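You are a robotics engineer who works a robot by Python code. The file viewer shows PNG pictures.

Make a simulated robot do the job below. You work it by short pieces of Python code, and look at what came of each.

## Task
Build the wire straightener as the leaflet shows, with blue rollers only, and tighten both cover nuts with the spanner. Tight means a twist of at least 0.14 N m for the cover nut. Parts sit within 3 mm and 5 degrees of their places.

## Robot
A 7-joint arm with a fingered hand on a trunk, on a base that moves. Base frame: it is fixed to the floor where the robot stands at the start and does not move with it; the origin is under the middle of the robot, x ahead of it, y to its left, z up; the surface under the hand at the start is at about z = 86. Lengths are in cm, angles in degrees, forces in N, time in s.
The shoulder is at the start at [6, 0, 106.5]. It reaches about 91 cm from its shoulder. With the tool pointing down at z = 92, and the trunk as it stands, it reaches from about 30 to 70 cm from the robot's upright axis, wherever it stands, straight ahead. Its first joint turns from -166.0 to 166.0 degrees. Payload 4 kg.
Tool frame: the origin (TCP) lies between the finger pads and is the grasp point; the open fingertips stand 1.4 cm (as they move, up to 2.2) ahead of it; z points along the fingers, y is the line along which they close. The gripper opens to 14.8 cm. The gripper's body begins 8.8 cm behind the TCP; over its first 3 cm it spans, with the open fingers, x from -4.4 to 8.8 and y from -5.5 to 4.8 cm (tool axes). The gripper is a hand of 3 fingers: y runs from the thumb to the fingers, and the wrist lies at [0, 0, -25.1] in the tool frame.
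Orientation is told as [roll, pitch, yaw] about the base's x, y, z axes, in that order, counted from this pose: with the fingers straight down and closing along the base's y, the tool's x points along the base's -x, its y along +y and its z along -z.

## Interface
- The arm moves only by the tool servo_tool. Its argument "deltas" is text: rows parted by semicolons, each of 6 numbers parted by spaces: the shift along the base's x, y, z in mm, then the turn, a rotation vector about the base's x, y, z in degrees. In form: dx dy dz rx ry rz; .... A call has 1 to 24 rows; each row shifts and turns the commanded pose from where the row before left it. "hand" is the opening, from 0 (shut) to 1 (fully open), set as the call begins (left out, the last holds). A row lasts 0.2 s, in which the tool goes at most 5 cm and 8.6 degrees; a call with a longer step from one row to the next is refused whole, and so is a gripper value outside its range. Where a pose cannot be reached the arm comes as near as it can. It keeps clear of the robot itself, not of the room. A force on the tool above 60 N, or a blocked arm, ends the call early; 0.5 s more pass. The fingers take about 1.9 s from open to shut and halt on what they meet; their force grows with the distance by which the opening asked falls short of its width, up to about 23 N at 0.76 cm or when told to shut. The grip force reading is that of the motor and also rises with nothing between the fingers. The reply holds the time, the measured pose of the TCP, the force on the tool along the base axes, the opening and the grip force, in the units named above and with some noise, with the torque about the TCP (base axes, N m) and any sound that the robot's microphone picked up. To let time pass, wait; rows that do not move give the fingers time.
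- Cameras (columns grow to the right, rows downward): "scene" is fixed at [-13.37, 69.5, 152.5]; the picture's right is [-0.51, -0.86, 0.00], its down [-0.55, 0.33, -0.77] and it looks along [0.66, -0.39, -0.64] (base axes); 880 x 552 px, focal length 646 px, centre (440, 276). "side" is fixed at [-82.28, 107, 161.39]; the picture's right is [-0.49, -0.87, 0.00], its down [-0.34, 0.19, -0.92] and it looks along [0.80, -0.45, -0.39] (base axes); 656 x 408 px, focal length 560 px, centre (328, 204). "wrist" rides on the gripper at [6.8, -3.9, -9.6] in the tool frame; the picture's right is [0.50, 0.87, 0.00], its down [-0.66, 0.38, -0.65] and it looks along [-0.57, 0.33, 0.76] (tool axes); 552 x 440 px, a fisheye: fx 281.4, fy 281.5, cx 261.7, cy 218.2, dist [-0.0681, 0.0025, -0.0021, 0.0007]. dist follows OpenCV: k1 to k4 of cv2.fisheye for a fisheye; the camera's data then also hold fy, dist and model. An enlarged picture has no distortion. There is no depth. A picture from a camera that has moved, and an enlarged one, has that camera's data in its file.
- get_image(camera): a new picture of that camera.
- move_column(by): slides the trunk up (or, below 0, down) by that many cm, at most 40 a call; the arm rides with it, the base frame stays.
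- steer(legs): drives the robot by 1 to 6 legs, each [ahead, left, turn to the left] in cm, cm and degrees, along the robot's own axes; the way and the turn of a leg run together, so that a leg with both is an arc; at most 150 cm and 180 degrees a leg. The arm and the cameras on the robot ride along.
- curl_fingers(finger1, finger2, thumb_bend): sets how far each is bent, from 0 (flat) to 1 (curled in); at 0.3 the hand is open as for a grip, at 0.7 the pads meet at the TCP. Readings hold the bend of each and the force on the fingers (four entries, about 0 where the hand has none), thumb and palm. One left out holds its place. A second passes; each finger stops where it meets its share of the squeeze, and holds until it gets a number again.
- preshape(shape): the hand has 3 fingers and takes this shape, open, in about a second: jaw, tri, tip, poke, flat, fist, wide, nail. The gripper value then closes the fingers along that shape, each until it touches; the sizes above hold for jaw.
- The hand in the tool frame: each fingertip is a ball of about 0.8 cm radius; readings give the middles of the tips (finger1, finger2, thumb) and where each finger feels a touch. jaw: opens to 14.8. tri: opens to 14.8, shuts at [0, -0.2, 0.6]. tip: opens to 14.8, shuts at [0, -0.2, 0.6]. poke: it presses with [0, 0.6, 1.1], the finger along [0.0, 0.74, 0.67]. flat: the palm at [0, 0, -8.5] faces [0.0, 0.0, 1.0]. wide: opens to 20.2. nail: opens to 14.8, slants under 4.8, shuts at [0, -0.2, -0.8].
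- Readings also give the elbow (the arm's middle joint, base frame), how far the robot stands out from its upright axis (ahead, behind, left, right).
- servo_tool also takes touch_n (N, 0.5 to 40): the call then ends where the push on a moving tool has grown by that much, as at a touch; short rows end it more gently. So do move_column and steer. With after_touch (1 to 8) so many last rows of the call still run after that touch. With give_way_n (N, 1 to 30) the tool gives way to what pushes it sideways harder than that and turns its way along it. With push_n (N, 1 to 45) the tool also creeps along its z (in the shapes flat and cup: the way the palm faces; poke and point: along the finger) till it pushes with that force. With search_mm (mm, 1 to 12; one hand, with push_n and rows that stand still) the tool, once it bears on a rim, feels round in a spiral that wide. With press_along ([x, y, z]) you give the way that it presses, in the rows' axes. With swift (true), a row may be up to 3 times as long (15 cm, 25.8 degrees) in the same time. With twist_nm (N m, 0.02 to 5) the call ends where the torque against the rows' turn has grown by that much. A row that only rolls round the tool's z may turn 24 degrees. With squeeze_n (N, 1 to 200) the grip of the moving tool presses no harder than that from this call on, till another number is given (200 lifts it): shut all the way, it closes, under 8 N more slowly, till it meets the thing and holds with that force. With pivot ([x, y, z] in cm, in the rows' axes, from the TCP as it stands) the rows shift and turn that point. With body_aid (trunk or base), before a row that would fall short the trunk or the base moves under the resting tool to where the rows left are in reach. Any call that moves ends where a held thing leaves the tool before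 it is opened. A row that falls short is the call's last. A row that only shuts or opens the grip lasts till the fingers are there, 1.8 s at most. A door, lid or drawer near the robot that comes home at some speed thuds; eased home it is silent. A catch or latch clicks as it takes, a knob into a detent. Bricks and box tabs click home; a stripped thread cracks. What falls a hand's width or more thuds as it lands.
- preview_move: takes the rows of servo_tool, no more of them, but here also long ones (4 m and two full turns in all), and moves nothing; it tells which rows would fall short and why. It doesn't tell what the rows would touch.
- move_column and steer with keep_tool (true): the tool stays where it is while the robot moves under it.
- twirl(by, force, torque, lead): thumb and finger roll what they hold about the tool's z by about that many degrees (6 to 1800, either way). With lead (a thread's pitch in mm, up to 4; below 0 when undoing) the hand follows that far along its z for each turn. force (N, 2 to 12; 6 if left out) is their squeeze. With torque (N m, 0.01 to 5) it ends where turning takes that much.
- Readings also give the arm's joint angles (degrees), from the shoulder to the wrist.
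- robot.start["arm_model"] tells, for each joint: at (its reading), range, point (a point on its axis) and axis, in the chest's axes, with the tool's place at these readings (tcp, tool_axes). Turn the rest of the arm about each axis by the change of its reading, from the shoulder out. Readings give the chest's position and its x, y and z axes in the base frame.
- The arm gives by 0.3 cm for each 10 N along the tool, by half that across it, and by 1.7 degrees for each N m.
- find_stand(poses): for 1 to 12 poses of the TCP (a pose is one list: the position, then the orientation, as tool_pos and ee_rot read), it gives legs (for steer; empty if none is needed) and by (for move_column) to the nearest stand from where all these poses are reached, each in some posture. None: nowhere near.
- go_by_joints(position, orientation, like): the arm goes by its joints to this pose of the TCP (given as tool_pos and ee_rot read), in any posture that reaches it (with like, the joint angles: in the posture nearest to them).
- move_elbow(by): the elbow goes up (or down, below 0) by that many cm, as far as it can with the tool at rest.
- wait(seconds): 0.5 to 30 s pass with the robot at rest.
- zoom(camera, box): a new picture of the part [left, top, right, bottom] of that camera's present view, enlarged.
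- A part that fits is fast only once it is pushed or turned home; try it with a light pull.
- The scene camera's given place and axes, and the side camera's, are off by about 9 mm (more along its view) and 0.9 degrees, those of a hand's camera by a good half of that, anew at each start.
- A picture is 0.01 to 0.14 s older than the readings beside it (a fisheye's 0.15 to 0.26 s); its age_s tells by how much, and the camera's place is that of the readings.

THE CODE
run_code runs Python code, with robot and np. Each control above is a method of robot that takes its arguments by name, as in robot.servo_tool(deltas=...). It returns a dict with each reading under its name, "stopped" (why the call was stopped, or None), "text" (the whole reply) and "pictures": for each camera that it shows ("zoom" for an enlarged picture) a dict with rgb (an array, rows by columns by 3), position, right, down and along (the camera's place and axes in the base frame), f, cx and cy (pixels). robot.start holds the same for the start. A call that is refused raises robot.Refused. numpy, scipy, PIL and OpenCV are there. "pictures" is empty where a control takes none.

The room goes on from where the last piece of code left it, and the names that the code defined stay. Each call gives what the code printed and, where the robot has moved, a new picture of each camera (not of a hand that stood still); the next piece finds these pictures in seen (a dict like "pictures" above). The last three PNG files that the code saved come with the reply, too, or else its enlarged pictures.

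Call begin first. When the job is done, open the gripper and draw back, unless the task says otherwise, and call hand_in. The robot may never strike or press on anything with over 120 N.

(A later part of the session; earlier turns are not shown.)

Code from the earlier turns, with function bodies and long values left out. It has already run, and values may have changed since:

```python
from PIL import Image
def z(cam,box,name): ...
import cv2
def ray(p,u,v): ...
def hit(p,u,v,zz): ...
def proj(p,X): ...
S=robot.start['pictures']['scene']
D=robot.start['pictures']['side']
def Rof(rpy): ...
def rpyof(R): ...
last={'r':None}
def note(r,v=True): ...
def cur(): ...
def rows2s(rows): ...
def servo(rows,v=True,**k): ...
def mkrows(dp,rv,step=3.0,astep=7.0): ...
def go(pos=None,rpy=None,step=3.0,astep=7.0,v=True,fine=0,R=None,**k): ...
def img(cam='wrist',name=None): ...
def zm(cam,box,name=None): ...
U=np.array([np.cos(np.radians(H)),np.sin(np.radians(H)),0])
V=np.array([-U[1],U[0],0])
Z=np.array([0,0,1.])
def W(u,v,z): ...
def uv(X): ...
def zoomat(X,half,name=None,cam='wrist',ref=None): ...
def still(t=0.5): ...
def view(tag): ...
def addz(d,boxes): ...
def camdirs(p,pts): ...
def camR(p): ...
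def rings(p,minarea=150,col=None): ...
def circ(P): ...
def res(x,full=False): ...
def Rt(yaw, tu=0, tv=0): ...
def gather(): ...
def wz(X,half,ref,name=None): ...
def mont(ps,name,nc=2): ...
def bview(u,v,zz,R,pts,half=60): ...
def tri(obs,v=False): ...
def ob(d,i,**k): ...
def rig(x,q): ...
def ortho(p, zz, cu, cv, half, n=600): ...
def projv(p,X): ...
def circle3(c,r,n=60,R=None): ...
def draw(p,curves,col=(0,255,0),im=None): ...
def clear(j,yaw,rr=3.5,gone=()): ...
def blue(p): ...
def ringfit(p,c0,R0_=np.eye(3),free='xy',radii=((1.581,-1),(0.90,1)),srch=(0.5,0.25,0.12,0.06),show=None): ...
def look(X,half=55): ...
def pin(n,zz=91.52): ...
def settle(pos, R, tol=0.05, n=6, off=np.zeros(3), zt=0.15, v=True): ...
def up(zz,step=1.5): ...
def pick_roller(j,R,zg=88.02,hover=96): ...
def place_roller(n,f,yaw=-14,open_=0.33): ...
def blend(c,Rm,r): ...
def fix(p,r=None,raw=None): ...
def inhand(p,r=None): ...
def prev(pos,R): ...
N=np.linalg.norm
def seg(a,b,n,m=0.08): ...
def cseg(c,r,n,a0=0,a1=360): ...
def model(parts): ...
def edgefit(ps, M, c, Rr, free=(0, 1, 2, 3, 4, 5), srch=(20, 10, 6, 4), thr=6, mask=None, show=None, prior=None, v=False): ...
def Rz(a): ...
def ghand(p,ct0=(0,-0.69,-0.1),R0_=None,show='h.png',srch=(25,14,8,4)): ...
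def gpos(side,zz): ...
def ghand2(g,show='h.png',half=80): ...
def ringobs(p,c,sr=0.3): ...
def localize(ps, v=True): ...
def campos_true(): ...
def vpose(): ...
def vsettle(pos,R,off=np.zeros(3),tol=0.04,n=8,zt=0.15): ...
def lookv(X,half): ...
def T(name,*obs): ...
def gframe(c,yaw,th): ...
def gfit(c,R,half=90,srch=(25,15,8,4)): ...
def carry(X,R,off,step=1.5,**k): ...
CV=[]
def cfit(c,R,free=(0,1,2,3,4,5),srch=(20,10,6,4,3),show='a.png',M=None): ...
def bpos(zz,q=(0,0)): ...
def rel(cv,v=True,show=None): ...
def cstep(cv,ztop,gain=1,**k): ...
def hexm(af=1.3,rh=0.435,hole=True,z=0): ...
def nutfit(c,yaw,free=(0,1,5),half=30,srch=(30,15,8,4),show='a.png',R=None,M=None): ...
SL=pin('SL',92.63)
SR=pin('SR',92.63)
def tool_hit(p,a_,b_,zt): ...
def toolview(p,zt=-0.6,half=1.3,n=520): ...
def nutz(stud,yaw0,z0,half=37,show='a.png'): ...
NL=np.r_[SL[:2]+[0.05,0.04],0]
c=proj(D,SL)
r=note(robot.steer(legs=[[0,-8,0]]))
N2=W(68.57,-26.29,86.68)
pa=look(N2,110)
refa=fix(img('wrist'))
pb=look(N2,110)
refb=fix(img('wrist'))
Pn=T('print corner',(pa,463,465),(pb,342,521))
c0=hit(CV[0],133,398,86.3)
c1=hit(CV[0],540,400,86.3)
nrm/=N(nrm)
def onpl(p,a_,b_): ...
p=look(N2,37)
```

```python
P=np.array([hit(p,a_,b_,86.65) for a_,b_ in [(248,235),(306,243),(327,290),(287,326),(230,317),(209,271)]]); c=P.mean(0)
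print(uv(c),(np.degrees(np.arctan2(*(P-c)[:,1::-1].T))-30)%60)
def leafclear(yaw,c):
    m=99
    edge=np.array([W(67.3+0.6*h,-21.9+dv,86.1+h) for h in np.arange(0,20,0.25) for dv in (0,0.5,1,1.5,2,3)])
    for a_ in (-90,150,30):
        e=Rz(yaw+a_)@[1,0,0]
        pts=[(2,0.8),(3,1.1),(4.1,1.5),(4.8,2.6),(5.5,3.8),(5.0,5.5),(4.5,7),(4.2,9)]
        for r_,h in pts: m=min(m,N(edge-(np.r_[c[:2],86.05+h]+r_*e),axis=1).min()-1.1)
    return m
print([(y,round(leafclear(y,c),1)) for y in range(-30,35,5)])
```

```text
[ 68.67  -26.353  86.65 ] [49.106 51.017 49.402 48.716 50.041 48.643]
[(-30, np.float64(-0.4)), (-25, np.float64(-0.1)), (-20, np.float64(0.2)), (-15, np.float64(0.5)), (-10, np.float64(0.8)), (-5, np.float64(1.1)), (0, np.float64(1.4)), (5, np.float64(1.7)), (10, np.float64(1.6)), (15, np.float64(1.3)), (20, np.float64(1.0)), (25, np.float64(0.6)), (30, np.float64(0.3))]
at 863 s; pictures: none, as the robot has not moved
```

```python
nc=np.r_[c[:2],86.65]; Rn=Rt(19.4)
go(W(66,-28,94),R=Rn,hand=0.16,v=False)
r=go([nc[0],nc[1],92],R=Rn,step=1,touch_n=3)
r=go([nc[0],nc[1],88.3],R=Rn,step=0.7,touch_n=3)
nf=nutfit(nc,49.4,half=37); nc=nf['c']
settle([nc[0],nc[1],87.0],Rn,tol=0.07,n=4)
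nf=nutfit(nc,49.4,half=37); print(last['r']['fingertips'])
d=nf['p']['Rtool']@nf['ct']; 
if N(d[:2])>0.1: servo([[d[0]*8,d[1]*8,0,0,0,0]],v=False)
r=servo([[0,0,-1,0,0,0]]*14,touch_n=2.5); print(r['fingertips'],r['finger forces'])
nf=nutfit(nc,49.4,half=37)
c_=proj(S,nc); zm('scene',[c_[0]-50,c_[1]-70,c_[0]+50,c_[1]+20],'b.png')
```

```text
t 865.5 pos [73.53, -7.17, 92.17] rot [0.4, 0.0, 19.6] F [0.1, -0.7, 0.1] T [-0.04, 0.03, 0.01] gap 2.33 gf 0.0 
t 867.5 pos [73.07, -6.9, 88.23] rot [0.1, -0.4, 19.2] F [0.2, -0.4, -0.2] T [0.03, 0.02, 0.04] gap 2.33 gf 0.1 
nut [ 68.671 -26.322  86.65 ] yaw 48.8 n [0. 0. 1.] 75 90 ct [-0.055 -0.137  1.627]
settled err [-0.012 -0.033  0.12 ] rot [-0.2, 0.1, 19.7] n 2
nut [ 68.635 -26.317  86.65 ] yaw 48.6 n [0. 0. 1.] 74 88 ct [0.065 0.012 0.26 ]
[[1.77, 1.02, -0.7], [-1.71, 0.99, -0.72], [-0.01, -1.97, -0.8]]
t 872.6 pos [73.28, -6.94, 85.83] rot [-0.2, 0.2, 19.7] F [-0.2, 0.3, 1.4] T [-0.01, 0.0, 0.0] gap 2.38 gf 0.1 STOP:stopped in row 13: the force on the tool changed by as much as was asked; the commanded pose now lies on the row's line, as far along as the tool got
[[1.73, 1.05, -0.8], [-1.63, 0.97, -0.83], [-0.01, -1.97, -0.8]] [0.3, 0.0, 0.1, 0.0, 0.8, 0.1]
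nut [ 68.56  -26.401  86.65 ] yaw 49.1 n [0. 0. 1.] 57 90 ct [ 0.19  -0.118 -0.79 ]
at 873 s; pictures: scene, wrist, side, a.png, b.png
```

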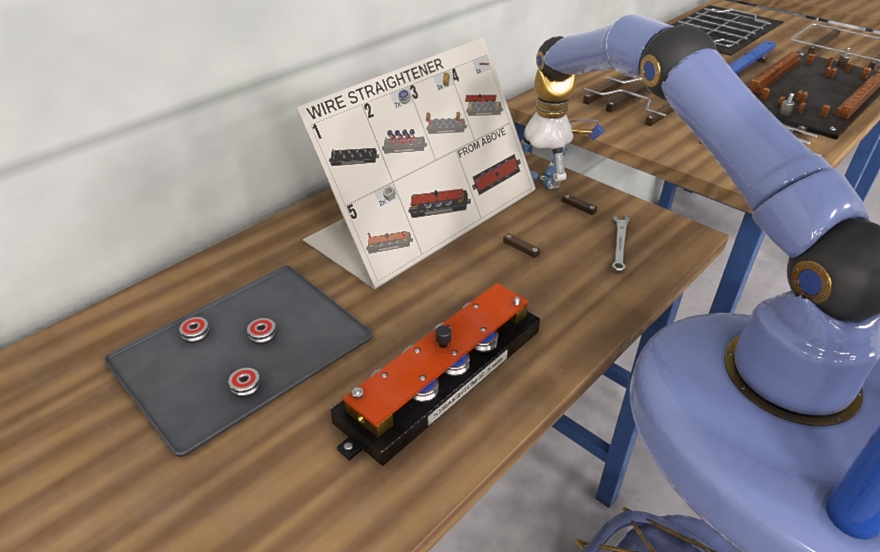

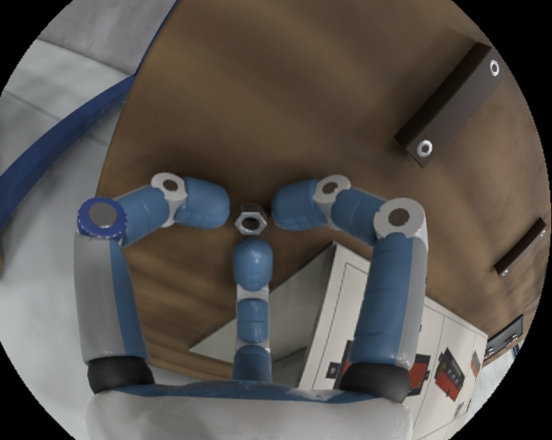

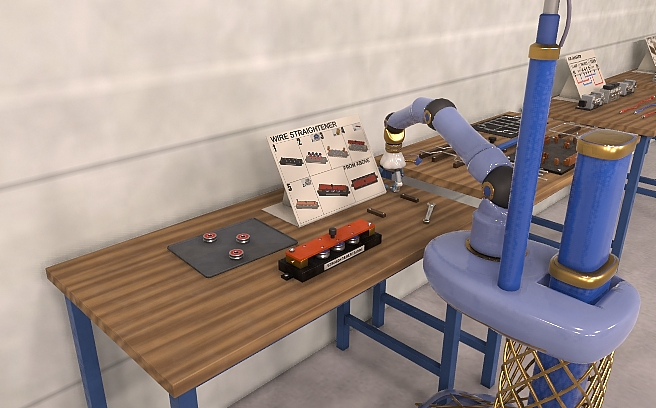

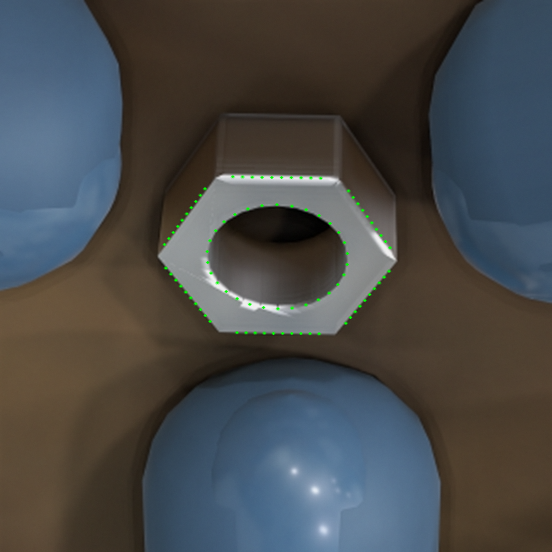

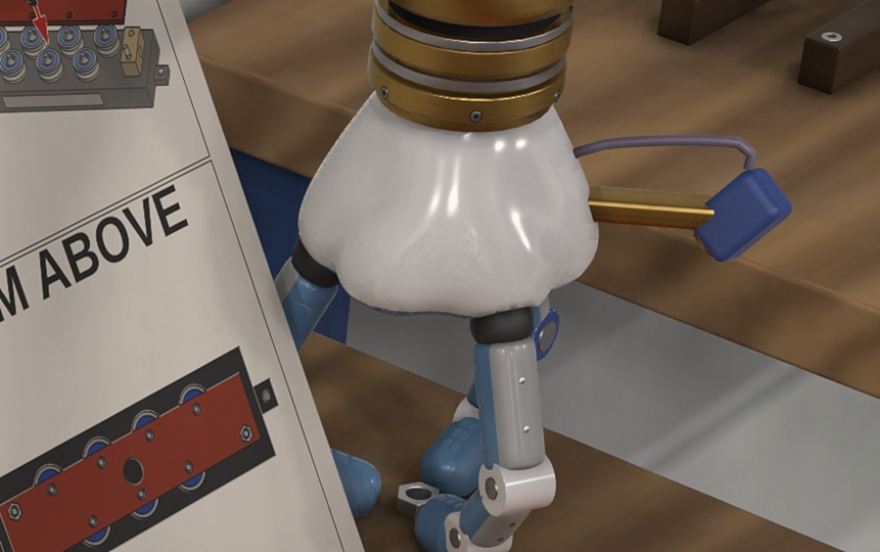

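```python
r=servo([[0]*6]*3,hand=0,squeeze_n=5,push_n=3); print(r['fingertips'],r['finger forces'])
r=servo([[0,0,8,0,0,0]]*2); print(r['fingertips'],r['finger forces'])
q0=fix(zm('wrist',[214,180,288,254]))
assert r['finger_gap']>0.85
p0=cur()[0]
way=[p0,W(65.5,-26,89),W(55,-12,92),W(47,6,95.6),SR+[0,0,2.8]]
rows=[]
for a_,b_,st in zip(way[:-1],way[1:],(2,3.6,3.6,2.5)): rows+=mkrows(b_-a_,[0,0,0],st)
print(len(rows)); r=servo(rows+[[0]*6]); print(r['fingertips'],r['finger forces'])
ref=img('wrist'); pc=fix(zm('wrist',[214,160,288,234]))
mont([toolview(q0),toolview(pc),draw(pc,[circle3(SR,0.3)])],'a.png',3)
```

```text
t 874.4 pos [73.39, -7.01, 85.9] rot [-0.2, 0.1, 19.7] F [0.08, 0.14, 2.65] T [-0.04, -0.03, 0.0] gap 1.04 gf 5.4 
[[1.08, 0.58, -0.89], [-1.09, 0.55, -0.94], [-0.03, -1.19, -0.93]] [3.6, 3.1, 0.1, 0.0, 3.3, 0.1]
t 875.2 pos [73.15, -6.9, 87.44] rot [-0.2, 0.1, 19.7] F [-0.4, 0.6, 0.1] T [0.03, 0.0, 0.03] gap 1.01 gf 5.6 
[[1.08, 0.58, -0.89], [-1.09, 0.55, -0.94], [-0.03, -1.19, -0.93]] [3.1, 2.9, 0.0, 0.1, 2.5, 0.0]
16
t 878.8 pos [42.57, 20.68, 95.47] rot [-0.2, 0.3, 19.6] F [0.1, -0.3, -0.1] T [0.0, -0.01, 0.01] gap 0.0 gf 3.9 STOP:stopped in row 16: the held thing left the tool; the commanded pose is now the measured one
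[[0.69, 0.43, -0.7], [-0.68, 0.38, -0.66], [-0.04, -0.79, -0.68]] [0.1, 0.0, 0.0, 0.1, 0.1, 0.0]
at 879 s; pictures: scene, wrist, side, a.png
```

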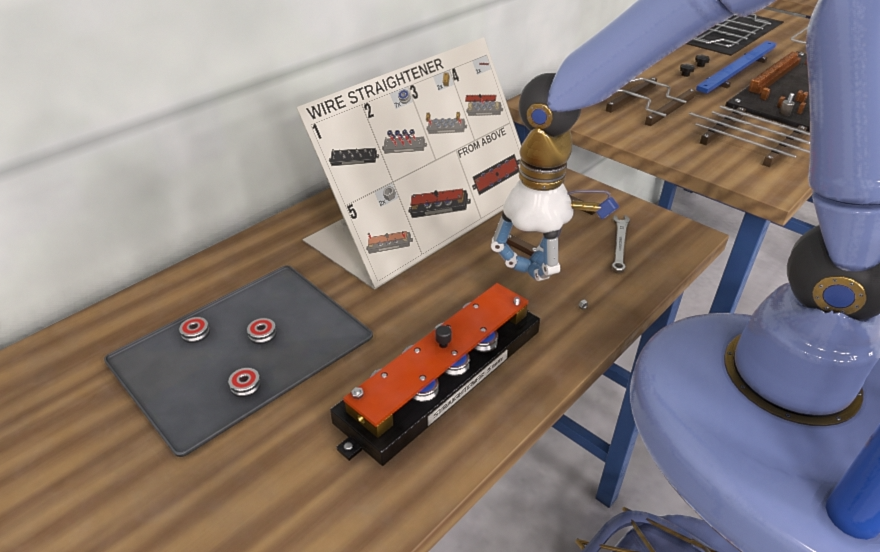

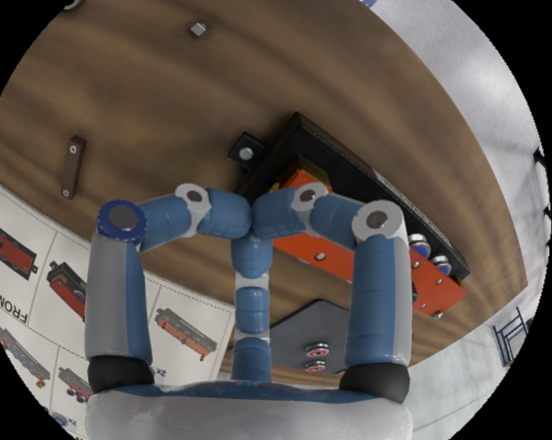

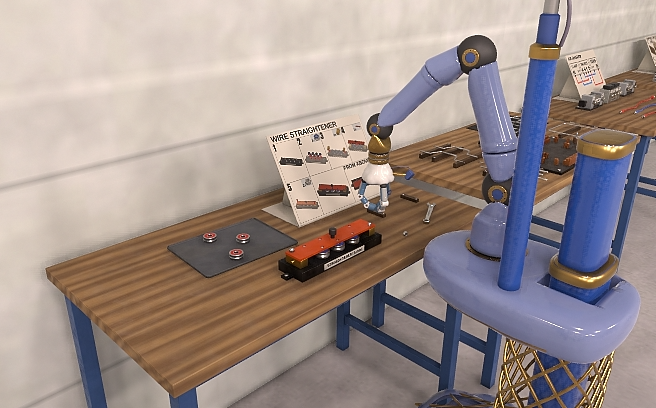

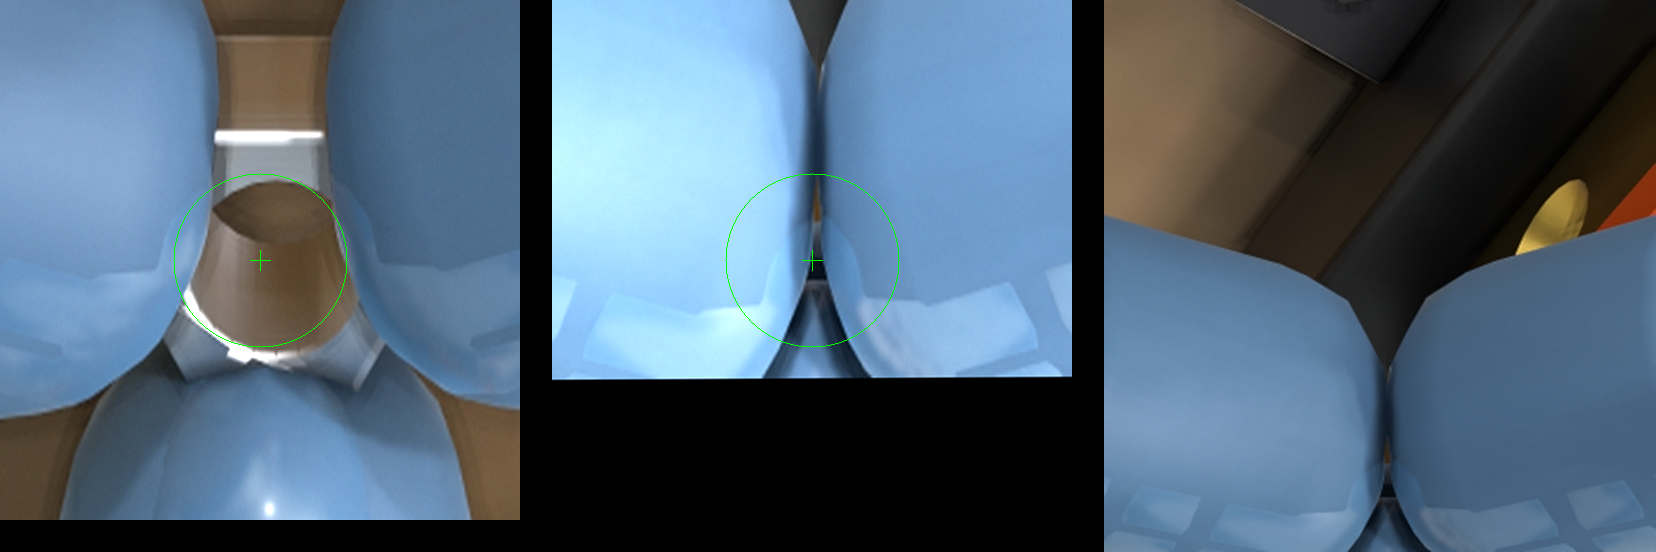

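```python
print(r['text'])
pw=fix(seen['wrist']); X=hit(pw,199,30,86.6); print(uv(X))
servo([[0]*6],hand=0.25,v=False)
c_=(583,304); zm('scene',[c_[0]-20,c_[1]-14,c_[0]+20,c_[1]+14],'b.png')
go(X+[0,0,9]+3*U,R=Rt(-60)); go(X+[0,0,4],R=Rt(-100))
pa=look(X,37); Image.fromarray(pa['rgb']).save('a.png'); print(last['r']['joint angles'])
```

```text
t: 878.8
tool_pos: [42.57, 20.68, 95.47]
ee_rot: [-0.2, 0.3, 19.6]
force: [0.1, -0.3, -0.1]
ft_torque: [0.0, -0.01, 0.01]
finger_gap: 0.0
gripper_force: 3.9
shape: nail
bend: [0.74, 0.74, 0.64]
finger forces: [0.1, 0.0, 0.0, 0.1, 0.1, 0.0]
fingertips: [[0.69, 0.43, -0.7], [-0.68, 0.38, -0.66], [-0.04, -0.79, -0.68]]
joint angles: [-10.8, 12.9, 3.6, 124.1, -1.4, 43.3, -78.9]
elbow: [21.08, 8.34, 141.48]
joints allow a turn about the tool's z of: [310.0, -100.0]
trunk travel left (down, up): [-53.2, 5.8]
robot x, y, heading: [5.56, 1.51, 15.4]
stands out: [46.3, 33.7, 34.0, 30.9]
chest position: [5.46, 1.68, 109.66]
chest axes: [[0.9647, 0.2635, 0.0], [-0.2635, 0.9647, -0.0005], [-0.0001, 0.0005, 1.0]]
heard: thud
stopped in row 16: the held thing left the tool; the commanded pose is now the measured one
[41.465  0.688 86.6  ]
t 882.7 pos [42.52, 12.4, 95.61] rot [0.0, 0.0, -60.3] F [-0.5, -0.7, 0.1] T [-0.04, -0.04, 0.0] gap 3.58 gf 0.0 
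t 884.4 pos [39.85, 11.78, 90.66] rot [-0.1, -0.1, -99.7] F [-0.5, 0.1, -0.1] T [0.01, 0.03, -0.01] gap 3.58 gf 0.0 
[-15.2, 12.3, -14.6, 138.1, 6.0, 30.3, 20.6]
at 885 s; pictures: scene, wrist, side, b.png, a.png
```

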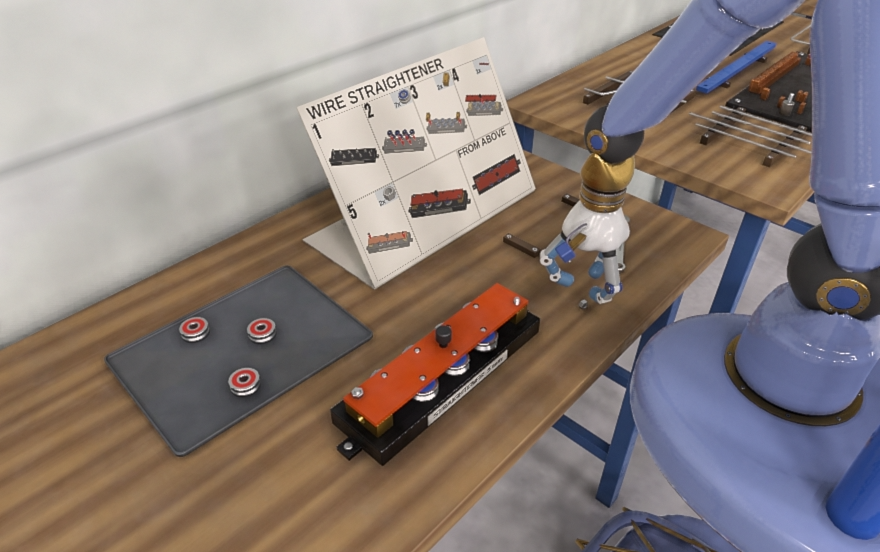

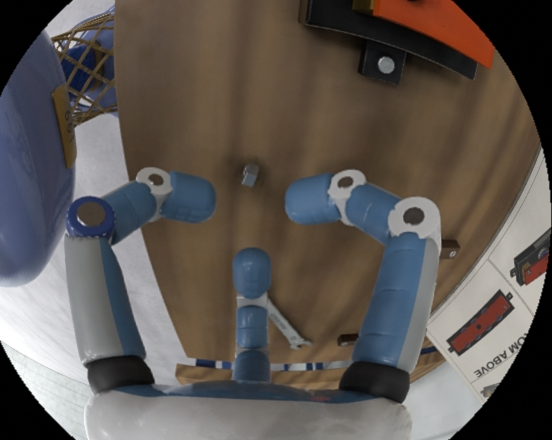

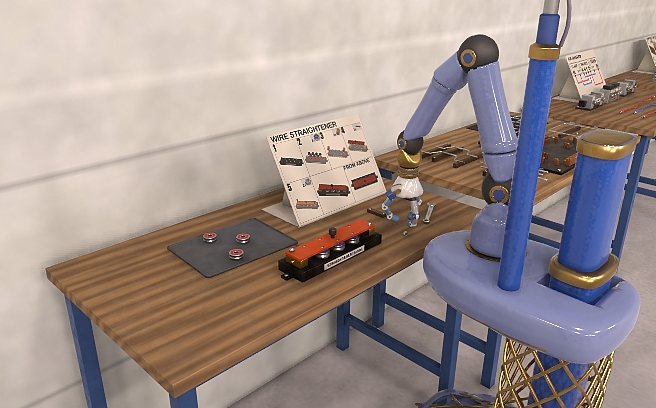

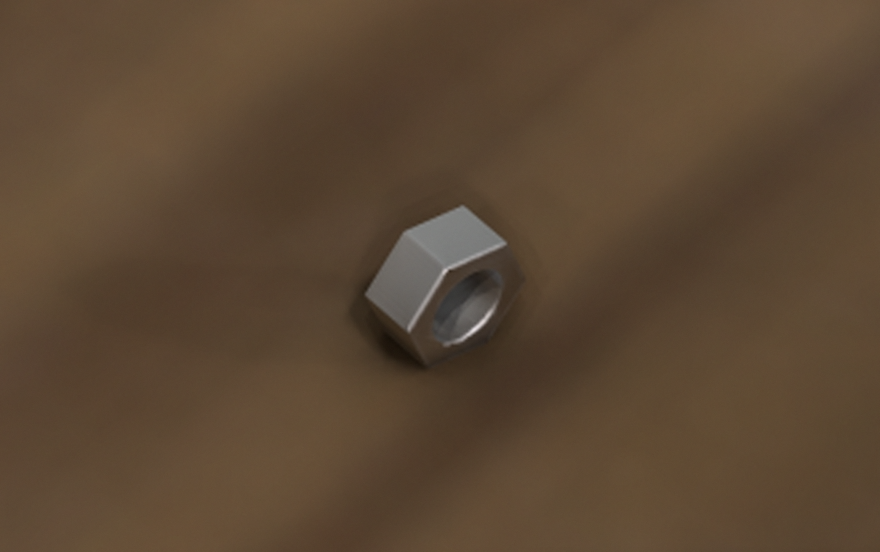

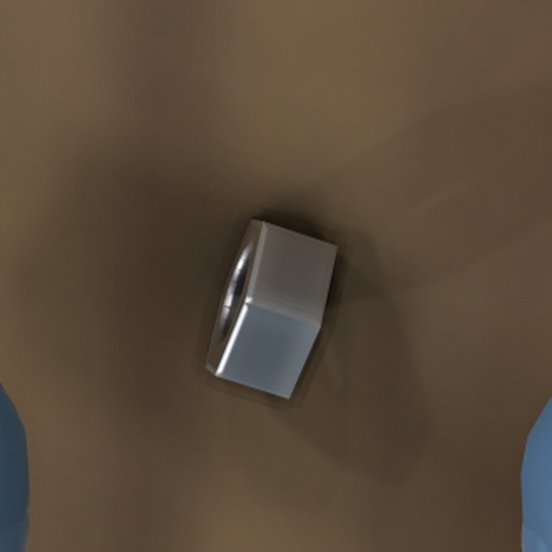

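```python
P=np.array([hit(pa,a_,b_,87.3) for a_,b_ in [(247,302),(321,324),(291,399),(216,375)]]); c=P.mean(0); ax=(P[1]-P[0])+(P[2]-P[3]); ax/=N(ax); ang=np.degrees(np.arctan2(ax[1],ax[0]))
print(uv(c),ang,N(P[1]-P[0]),N(P[2]-P[1]))
yaw=(ang+180+90+180)%120-120-0   # a finger on the -axis side
yaw=[y for y in (ang+270-360,ang+270-480,ang+270-240)]; print(yaw)
yaw=min(yaw,key=lambda y:abs(y+80)); Rn=Rt(yaw)
go(c+[0,0,3],R=Rn,hand=0.3)
settle(np.r_[c[:2],88.5]+ax*0.6,Rn,tol=0.1,n=3)
r=servo(mkrows([0,0,86.55-cur()[0][2]],[0,0,0],0.3),touch_n=2)
pos,Rc=cur(); print([ (np.array([ax,np.cross(Z,ax),Z])@(pos+Rc@np.array(t)-c)).round(2) for t in r['fingertips']])
pa=look(c-[0,0,0.6],60); Image.fromarray(pa['rgb']).save('a.png')
```

```text
[41.413  0.516 87.3  ] 0.5743489848275168 0.6214583259900165 0.7724125324453279
[np.float64(-89.42565101517249), np.float64(-209.4256510151725), np.float64(30.57434898482751)]
t 885.7 pos [39.82, 11.63, 90.29] rot [0.0, 0.2, -89.5] F [0.9, -0.1, -0.2] T [0.01, 0.01, 0.03] gap 4.68 gf 0.1 
settled err [ 0.039 -0.06  -0.05 ] rot [0.0, 0.2, -89.5] n 2
t 888.6 pos [40.31, 11.8, 86.64] rot [0.0, 0.2, -89.5] F [-0.1, 0.1, -0.1] T [0.01, -0.01, -0.01] gap 4.68 gf 0.0 
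[array([2.02, 2.88, 0.18]), array([ 2.09, -2.38,  0.08]), array([-2.49,  0.19,  0.06])]
at 889 s; pictures: scene, wrist, side, a.png
```

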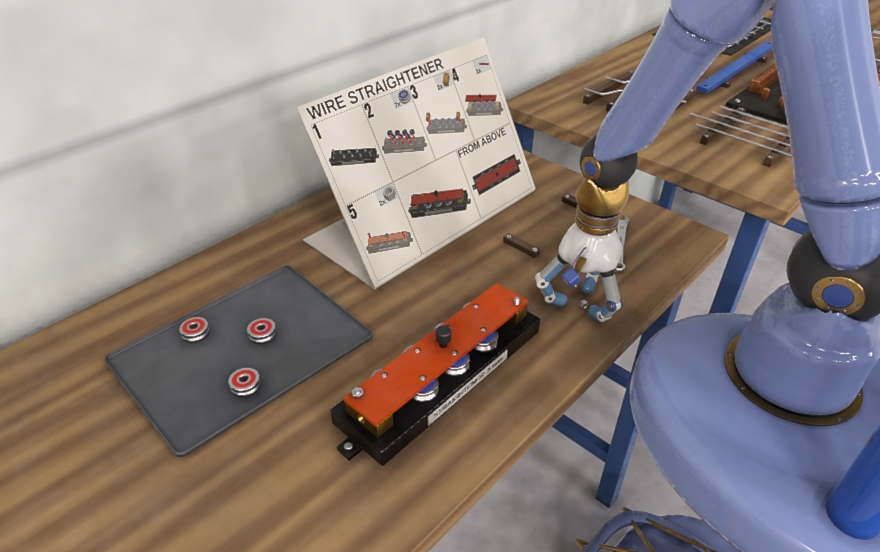

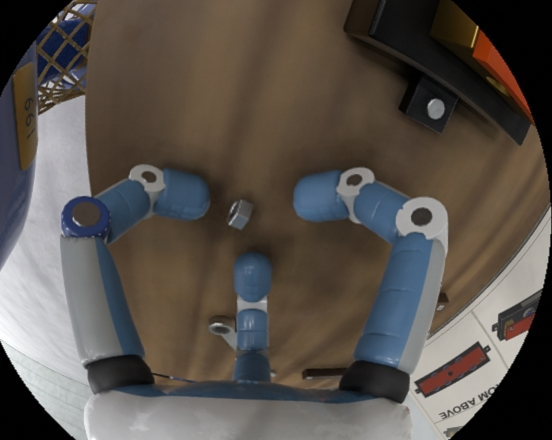

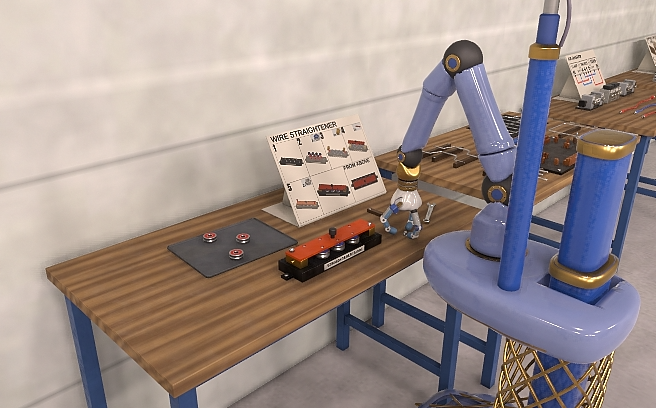

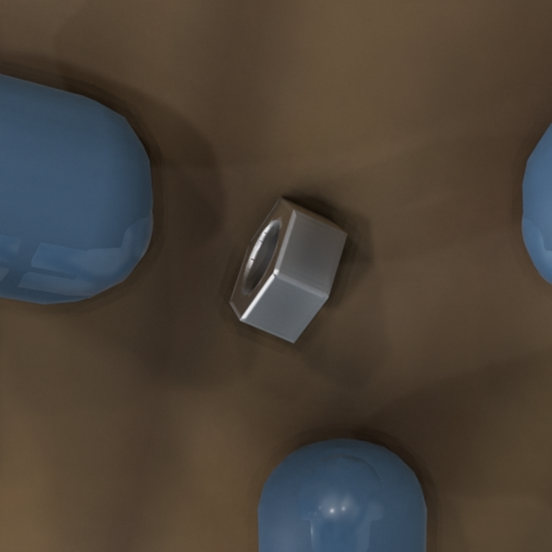

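```python
lat=np.cross(Z,ax)
servo([list(ax*4-lat*0.6)+[0,0,0]]*3,touch_n=3)
r=servo([list(ax*1.4)+[0,0,0]]*8,touch_n=3); still(0.6)
pa=look(c+ax*0.8-[0,0,0.8],60); Image.fromarray(pa['rgb']).save('a.png')
```

```text
t 890.0 pos [41.51, 11.4, 86.45] rot [0.0, 0.2, -89.6] F [0.3, 0.2, 0.0] T [-0.02, -0.02, 0.03] gap 4.68 gf 0.0 
t 891.9 pos [42.62, 11.34, 86.41] rot [0.0, 0.2, -89.5] F [0.2, 0.1, -1.0] T [0.03, -0.02, 0.0] gap 4.68 gf 0.1
at 893 s; pictures: scene, wrist, side, a.png
```

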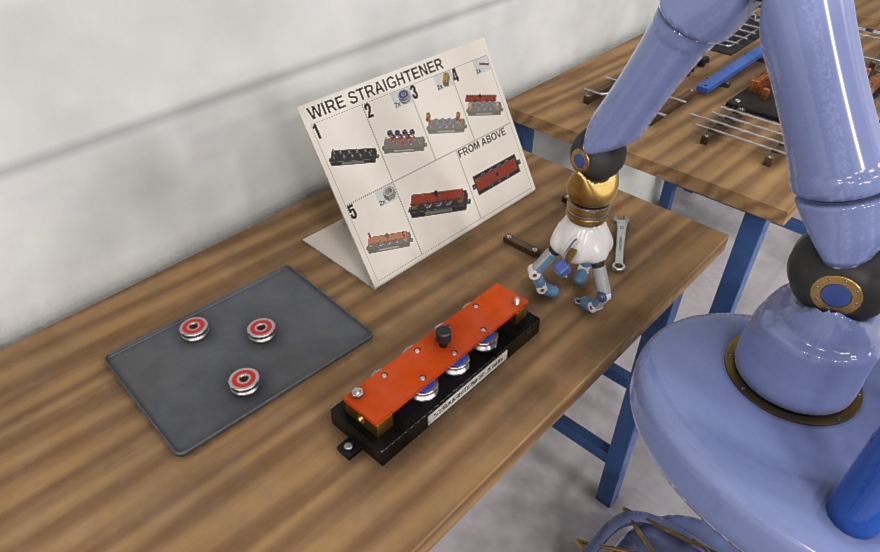

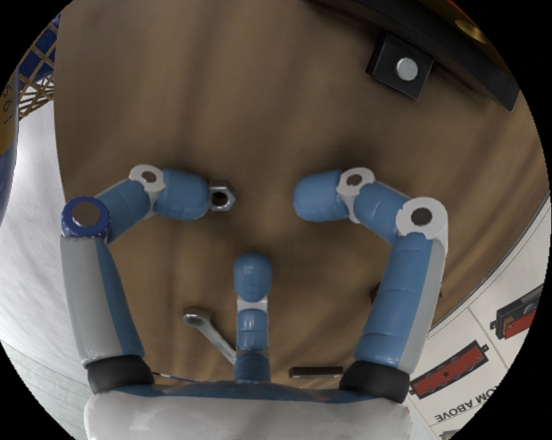

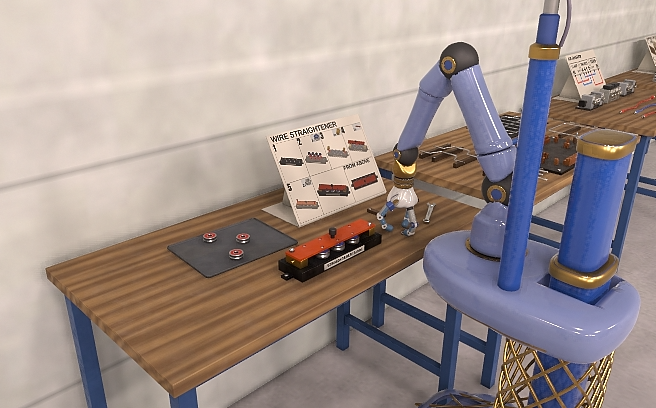

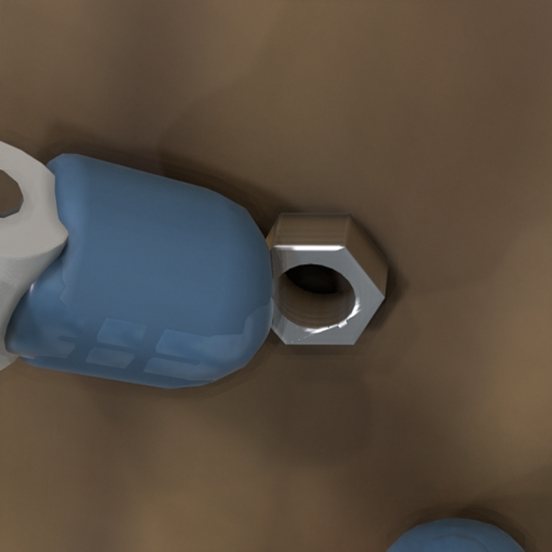

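```python
servo([list(-ax*5)+[0,0,0]]*3,v=False); servo([[0,0,6,0,0,0]]*2,v=False)
nc=hit(pa,314,297,86.62)
nf=nutfit(nc,0.6,half=37); nc=nf['c']; ny=nf['yaw']
Rn=Rt(ny-90); servo([[0]*6],hand=0.16,v=False)
def nails_down(nc,Rn,ny):
    settle([nc[0],nc[1],87.0],Rn,tol=0.08,n=3,v=False)
    nf=nutfit(nc,ny,half=37)
    d=nf['p']['Rtool']@nf['ct']
    if N(d[:2])>0.09: servo([[d[0]*8,d[1]*8,0,0,0,0]],v=False)
    r=servo([[0,0,-1,0,0,0]]*16,touch_n=2.5,v=False); print(r['tool_pos'],r['stopped'] is not None)
nails_down(nc,Rn,ny)
BOX=[214,180,288,254]
r=servo([[0]*6]*4,push_n=6); 
r=servo([[0]*6]*5,hand=0,squeeze_n=2.5,push_n=6); print(r['fingertips'],r['finger forces'],r['text'].split('touch:')[1].split('\n')[0] if 'touch:' in r['text'] else '')
Q0=[fix(zm('wrist',BOX))]
r=servo([[0,0,6,0,0,0]])
for i in range(5):
    Q0.append(fix(zm('wrist',BOX))); r=last['r']; print(r['t'],r['fingertips'],r['finger forces'],r['finger_gap'])
    if i<4: r=servo([[0,3,0,0,0,0],[0,3,0,0,0,0],[0,-3,0,0,0,0],[0,-3,0,0,0,0],[0]*6,[0]*6],v=False)
    if r['finger_gap']<0.8: break
mont([toolview(q) for q in Q0],'a.png',3)
```

```text
nut [42.479  0.22  86.62 ] yaw -0.0 n [0. 0. 1.] 63 90 ct [ 0.138 -0.345  1.144]
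nut [42.339  0.28  86.62 ] yaw 0.2 n [0. 0. 1.] 76 90 ct [ 0.096 -0.063  0.375]
[40.7, 11.68, 85.87] True
t 903.6 pos [40.71, 11.72, 85.86] rot [-0.1, -0.1, -90.1] F [-0.49, -0.63, 5.1] T [0.03, 0.01, 0.02] gap 2.41 gf 0.0 
t 904.9 pos [40.75, 11.79, 85.83] rot [-0.2, -0.2, -90.1] F [0.14, -0.17, 5.36] T [0.01, -0.02, -0.04] gap 1.19 gf 2.9 
[[1.04, 0.6, -0.97], [-1.12, 0.56, -0.86], [0.02, -1.25, -0.95]] [2.8, 2.4, 0.0, 0.0, 2.4, 0.0]  [[0.75, 0.39, -0.55], [-0.71, 0.42, -0.58], [-0.03, -1.01, -0.45]]
t 905.6 pos [40.74, 11.72, 86.36] rot [-0.2, -0.2, -90.1] F [0.9, 0.2, 0.2] T [-0.02, 0.0, 0.01] gap 1.13 gf 3.1 
905.6 [[1.04, 0.6, -0.97], [-1.23, 0.55, -0.79], [0.02, -1.25, -0.95]] [1.0, 1.1, 0.0, 0.0, 1.0, 0.0] 1.13
906.8 [[1.04, 0.6, -0.97], [-1.15, 0.57, -0.85], [0.01, -1.41, -0.83]] [1.2, 1.5, 0.0, 0.0, 1.1, 0.0] 1.16
908.1 [[1.04, 0.6, -0.97], [-1.22, 0.67, -0.8], [0.01, -1.41, -0.83]] [1.0, 1.0, 0.0, 0.0, 1.0, 0.1] 1.15
909.4 [[1.04, 0.6, -0.97], [-1.22, 0.67, -0.8], [0.01, -1.41, -0.83]] [1.0, 1.1, 0.0, 0.0, 1.0, 0.1] 1.15
910.7 [[1.04, 0.6, -0.97], [-1.22, 0.67, -0.8], [0.01, -1.41, -0.83]] [1.0, 1.0, 0.0, 0.1, 0.9, 0.1] 1.15
at 911 s; pictures: scene, wrist, side, a.png
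```

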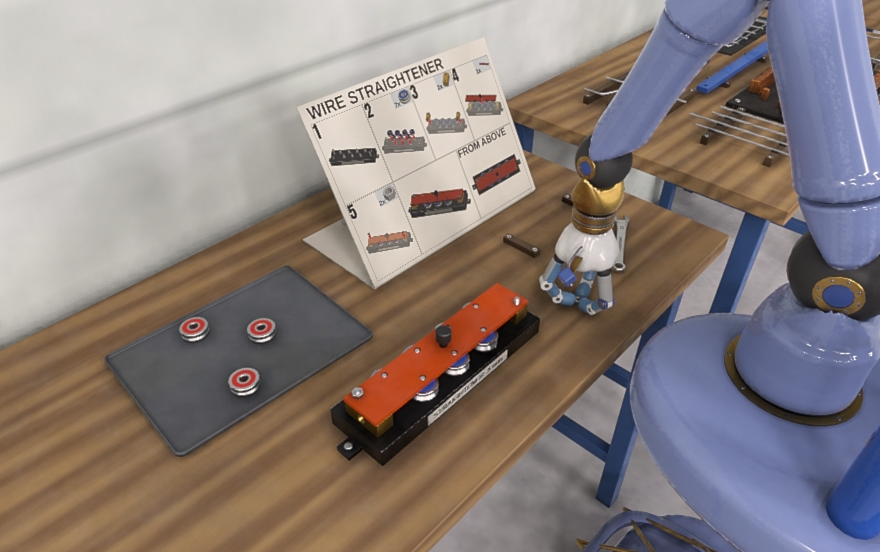

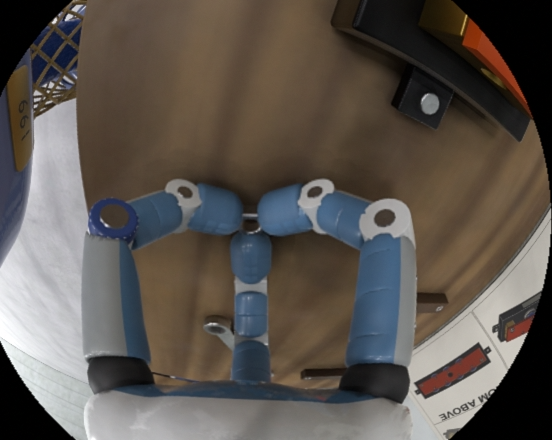

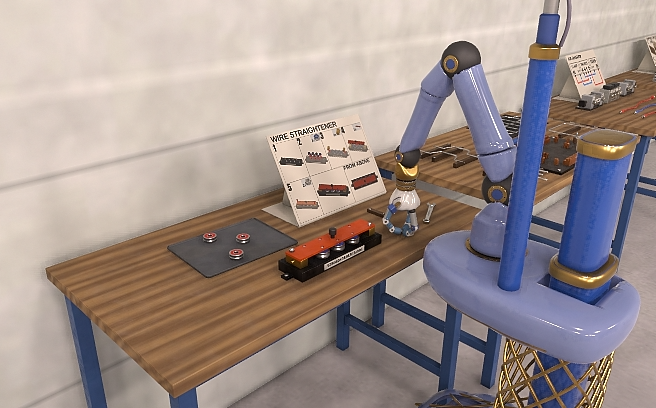

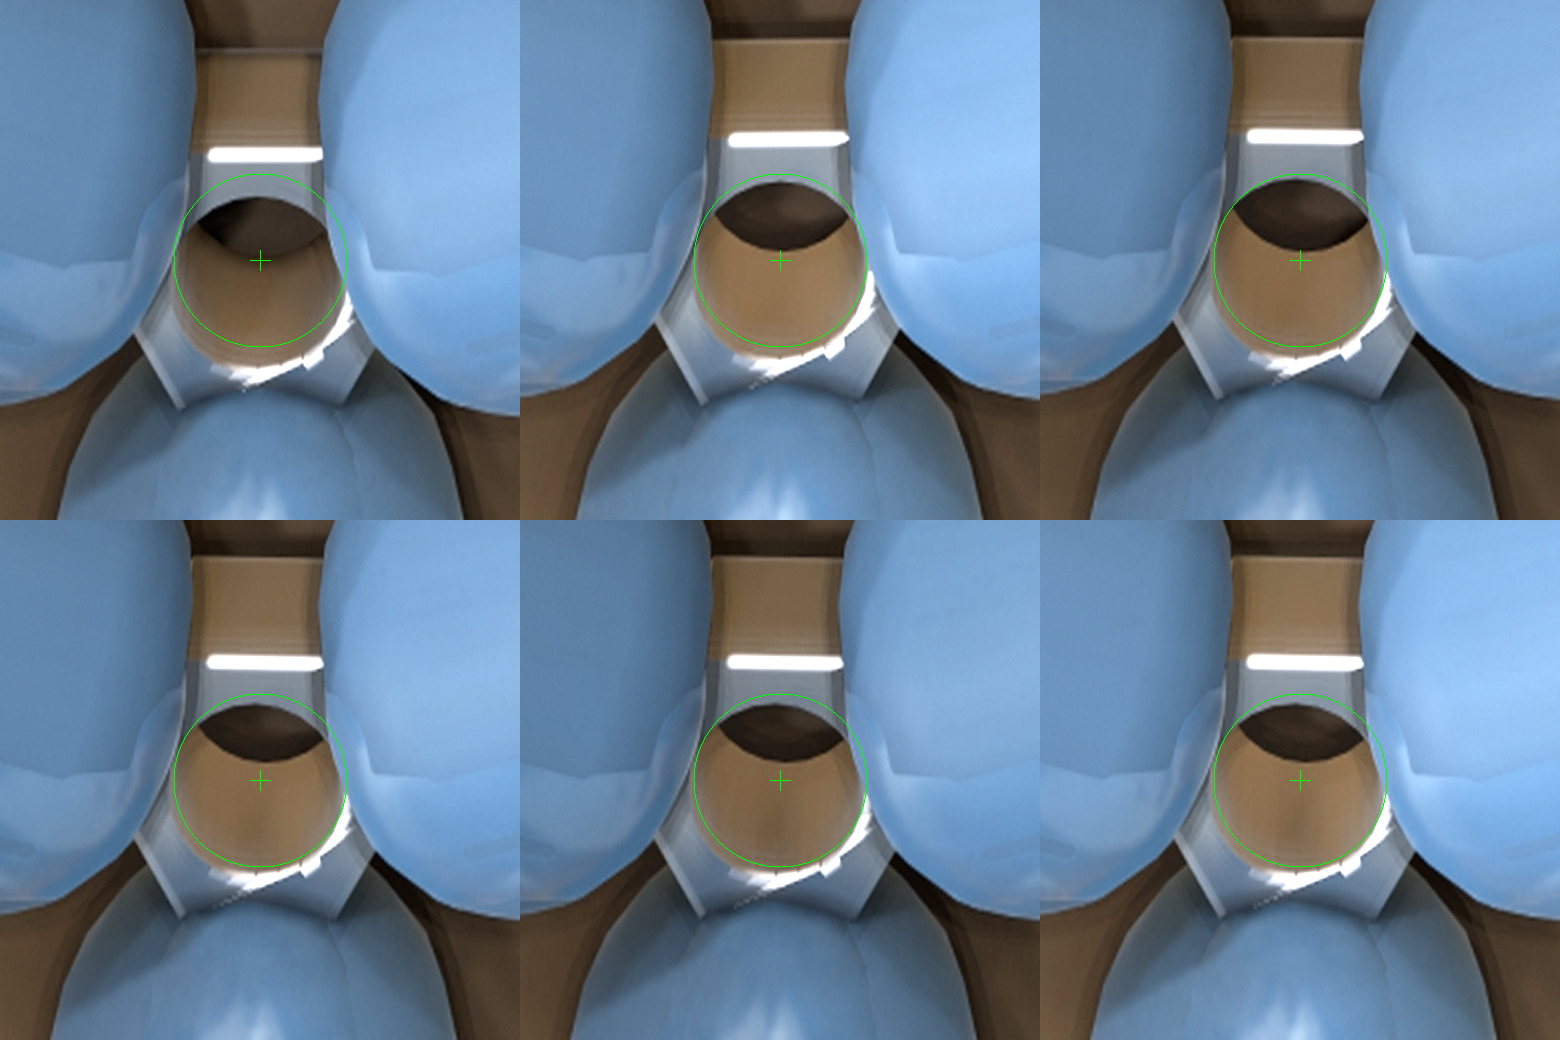

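```python
look_dir=Rz(-60)@[1,0,0]
r=go(W(43.5,3,93.8),R=Rn,step=0.8); Q0=[fix(zm('wrist',BOX))]; print(r['finger forces'])
assert r['finger_gap']>1.0
r=go(SR+2.2*look_dir+[0,0,1.2],R=Rn,step=0.8); print(r['finger forces'],r['fingertips'])
r=still(0.5); ref=img('wrist'); pa=wz(SR,37,ref); Q0.append(fix(zm('wrist',BOX)))
mont([toolview(Q0[0]),toolview(Q0[1]),draw(pa,[circle3(SR,0.3)])],'a.png',3)
```

```text
t 913.2 pos [41.13, 14.42, 93.7] rot [0.3, 0.1, -90.1] F [-0.1, -0.1, 0.0] T [0.0, 0.05, 0.0] gap 1.15 gf 2.6 
[1.2, 1.3, 0.0, 0.0, 1.2, 0.0]
t 915.6 pos [42.03, 22.12, 94.1] rot [0.3, 0.1, -90.1] F [-0.2, 0.1, 0.7] T [0.0, -0.02, -0.02] gap 1.18 gf 2.3 
[1.1, 1.2, 0.0, 0.0, 1.2, 0.1] [[1.04, 0.6, -0.97], [-1.15, 0.55, -0.92], [0.02, -1.34, -0.95]]
at 916 s; pictures: scene, wrist, side, a.png
```

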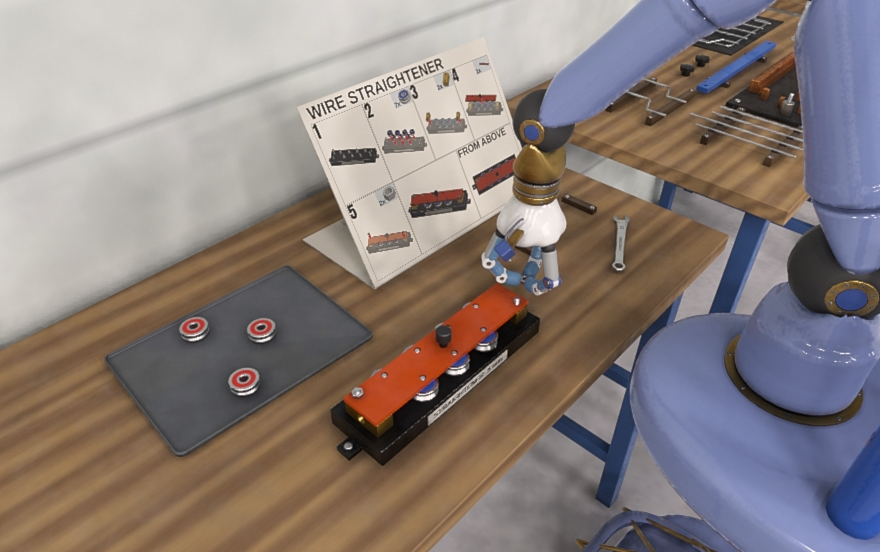

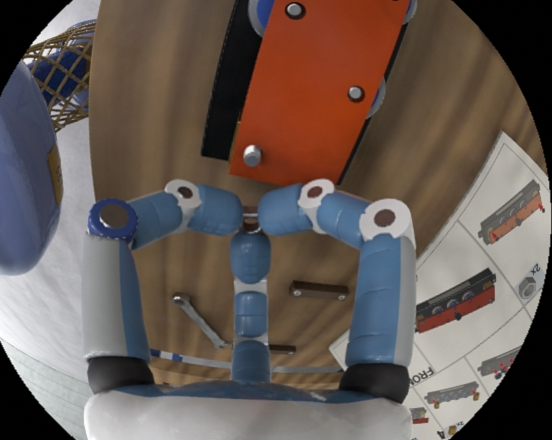

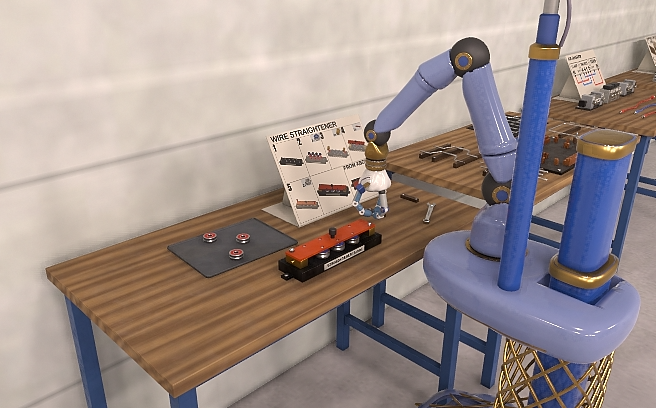

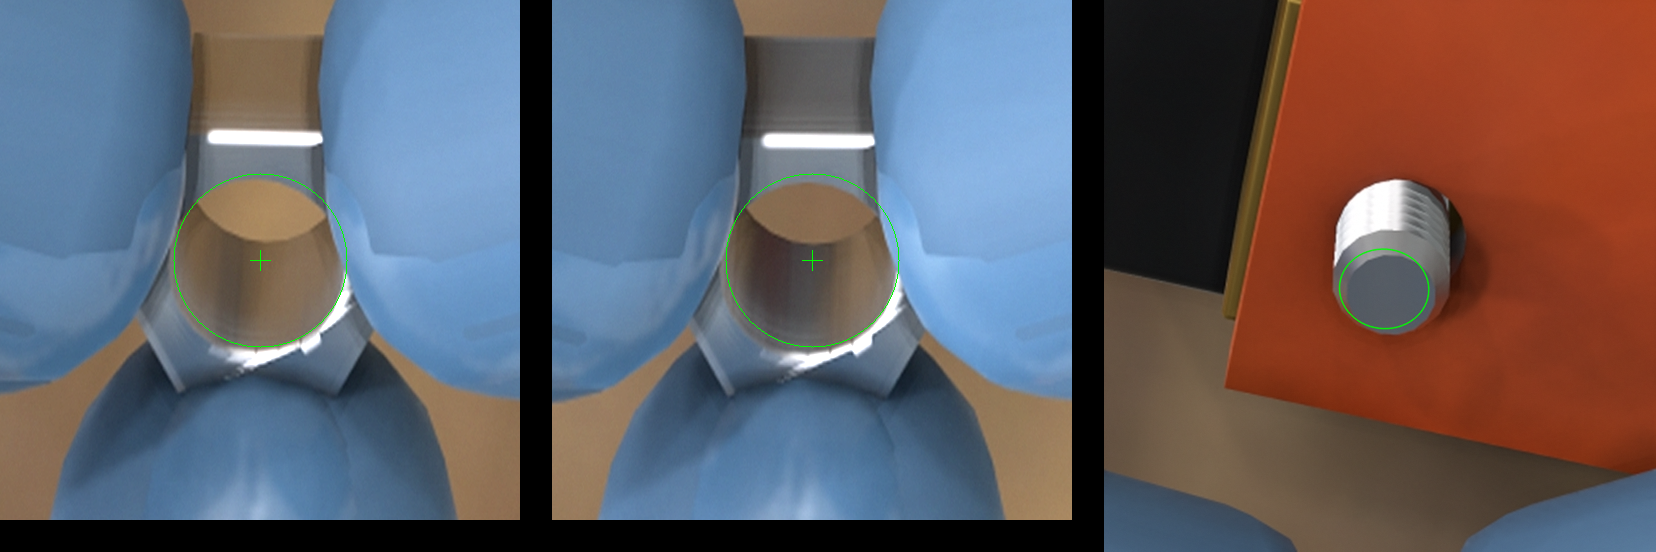

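```python
Xs=hit(pa,287,292,92.63); print('stud',Xs-SR)
def holepatch(ref,names_):
    out=[]
    for n in names_:
        X=pin(n,91.65); p=wz(X,37,ref); q=uv(X); out.append(cv2.cvtColor(ortho(p,91.65,q[0],q[1],0.9,180),cv2.COLOR_RGB2GRAY).astype(np.float32))
    return out
def patchshift(A,B):
    o=[]
    for a_,b_ in zip(A,B):
        m=cv2.matchTemplate(b_,a_[35:145,35:145],cv2.TM_CCOEFF_NORMED); _,sc,_,l=cv2.minMaxLoc(m)
        o.append(-(l[1]-35)*0.01*U-(l[0]-35)*0.01*V); print('   match',round(sc,2),o[-1])
    return np.mean(o,0)
A=holepatch(ref,['B4','F3'])
tgt=Xs+[0,0,0.45]
for i in range(4):
    p_=fix(img('wrist')); sh=patchshift(A,holepatch(img('wrist'),['B4','F3'])) if i else np.zeros(3)
    e=tgt-(p_['ptool']-sh); print('err',e)
    if N(e[:2])<0.06: break
    if i: e[2]=0
    servo(mkrows(e,[0,0,0],0.6)+[[0]*6]*2,v=False)
r=servo([[0,0,-1.2,0,0,0]]*10,touch_n=1.5); print(r['fingertips'],r['finger forces'])
pc2=fix(zm('wrist',BOX)); mont([toolview(pc2),A[0].astype(np.uint8)[...,None].repeat(3,2)],'a.png')
```

```text
stud [0.049 0.006 0.   ]
err [-1.087  1.965 -0.989]
   match 0.87 [-0.101  0.138  0.   ]
   match 0.95 [-0.054  0.12   0.   ]
err [-0.02  -0.07   0.173]
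   match 0.88 [-0.005  0.019  0.   ]
   match 0.96 [-0.008  0.029  0.   ]
err [ 0.089 -0.011  0.131]
   match 0.88 [-0.056  0.016  0.   ]
   match 0.96 [-0.044  0.009  0.   ]
err [-0.099 -0.07   0.173]
t 921.9 pos [40.79, 24.09, 92.45] rot [0.3, 0.2, -90.1] F [1.0, 0.3, 0.8] T [0.01, -0.01, 0.01] gap 1.15 gf 2.7 STOP:stopped in row 6: the force on the tool changed by as much as was asked; the commanded pose now lies on the row's line, as far along as the tool got
[[1.04, 0.6, -0.97], [-1.05, 0.63, -0.97], [0.02, -1.34, -0.95]] [1.3, 1.3, 0.0, 0.0, 0.7, 0.0]
at 922 s; pictures: scene, wrist, side, a.png
```

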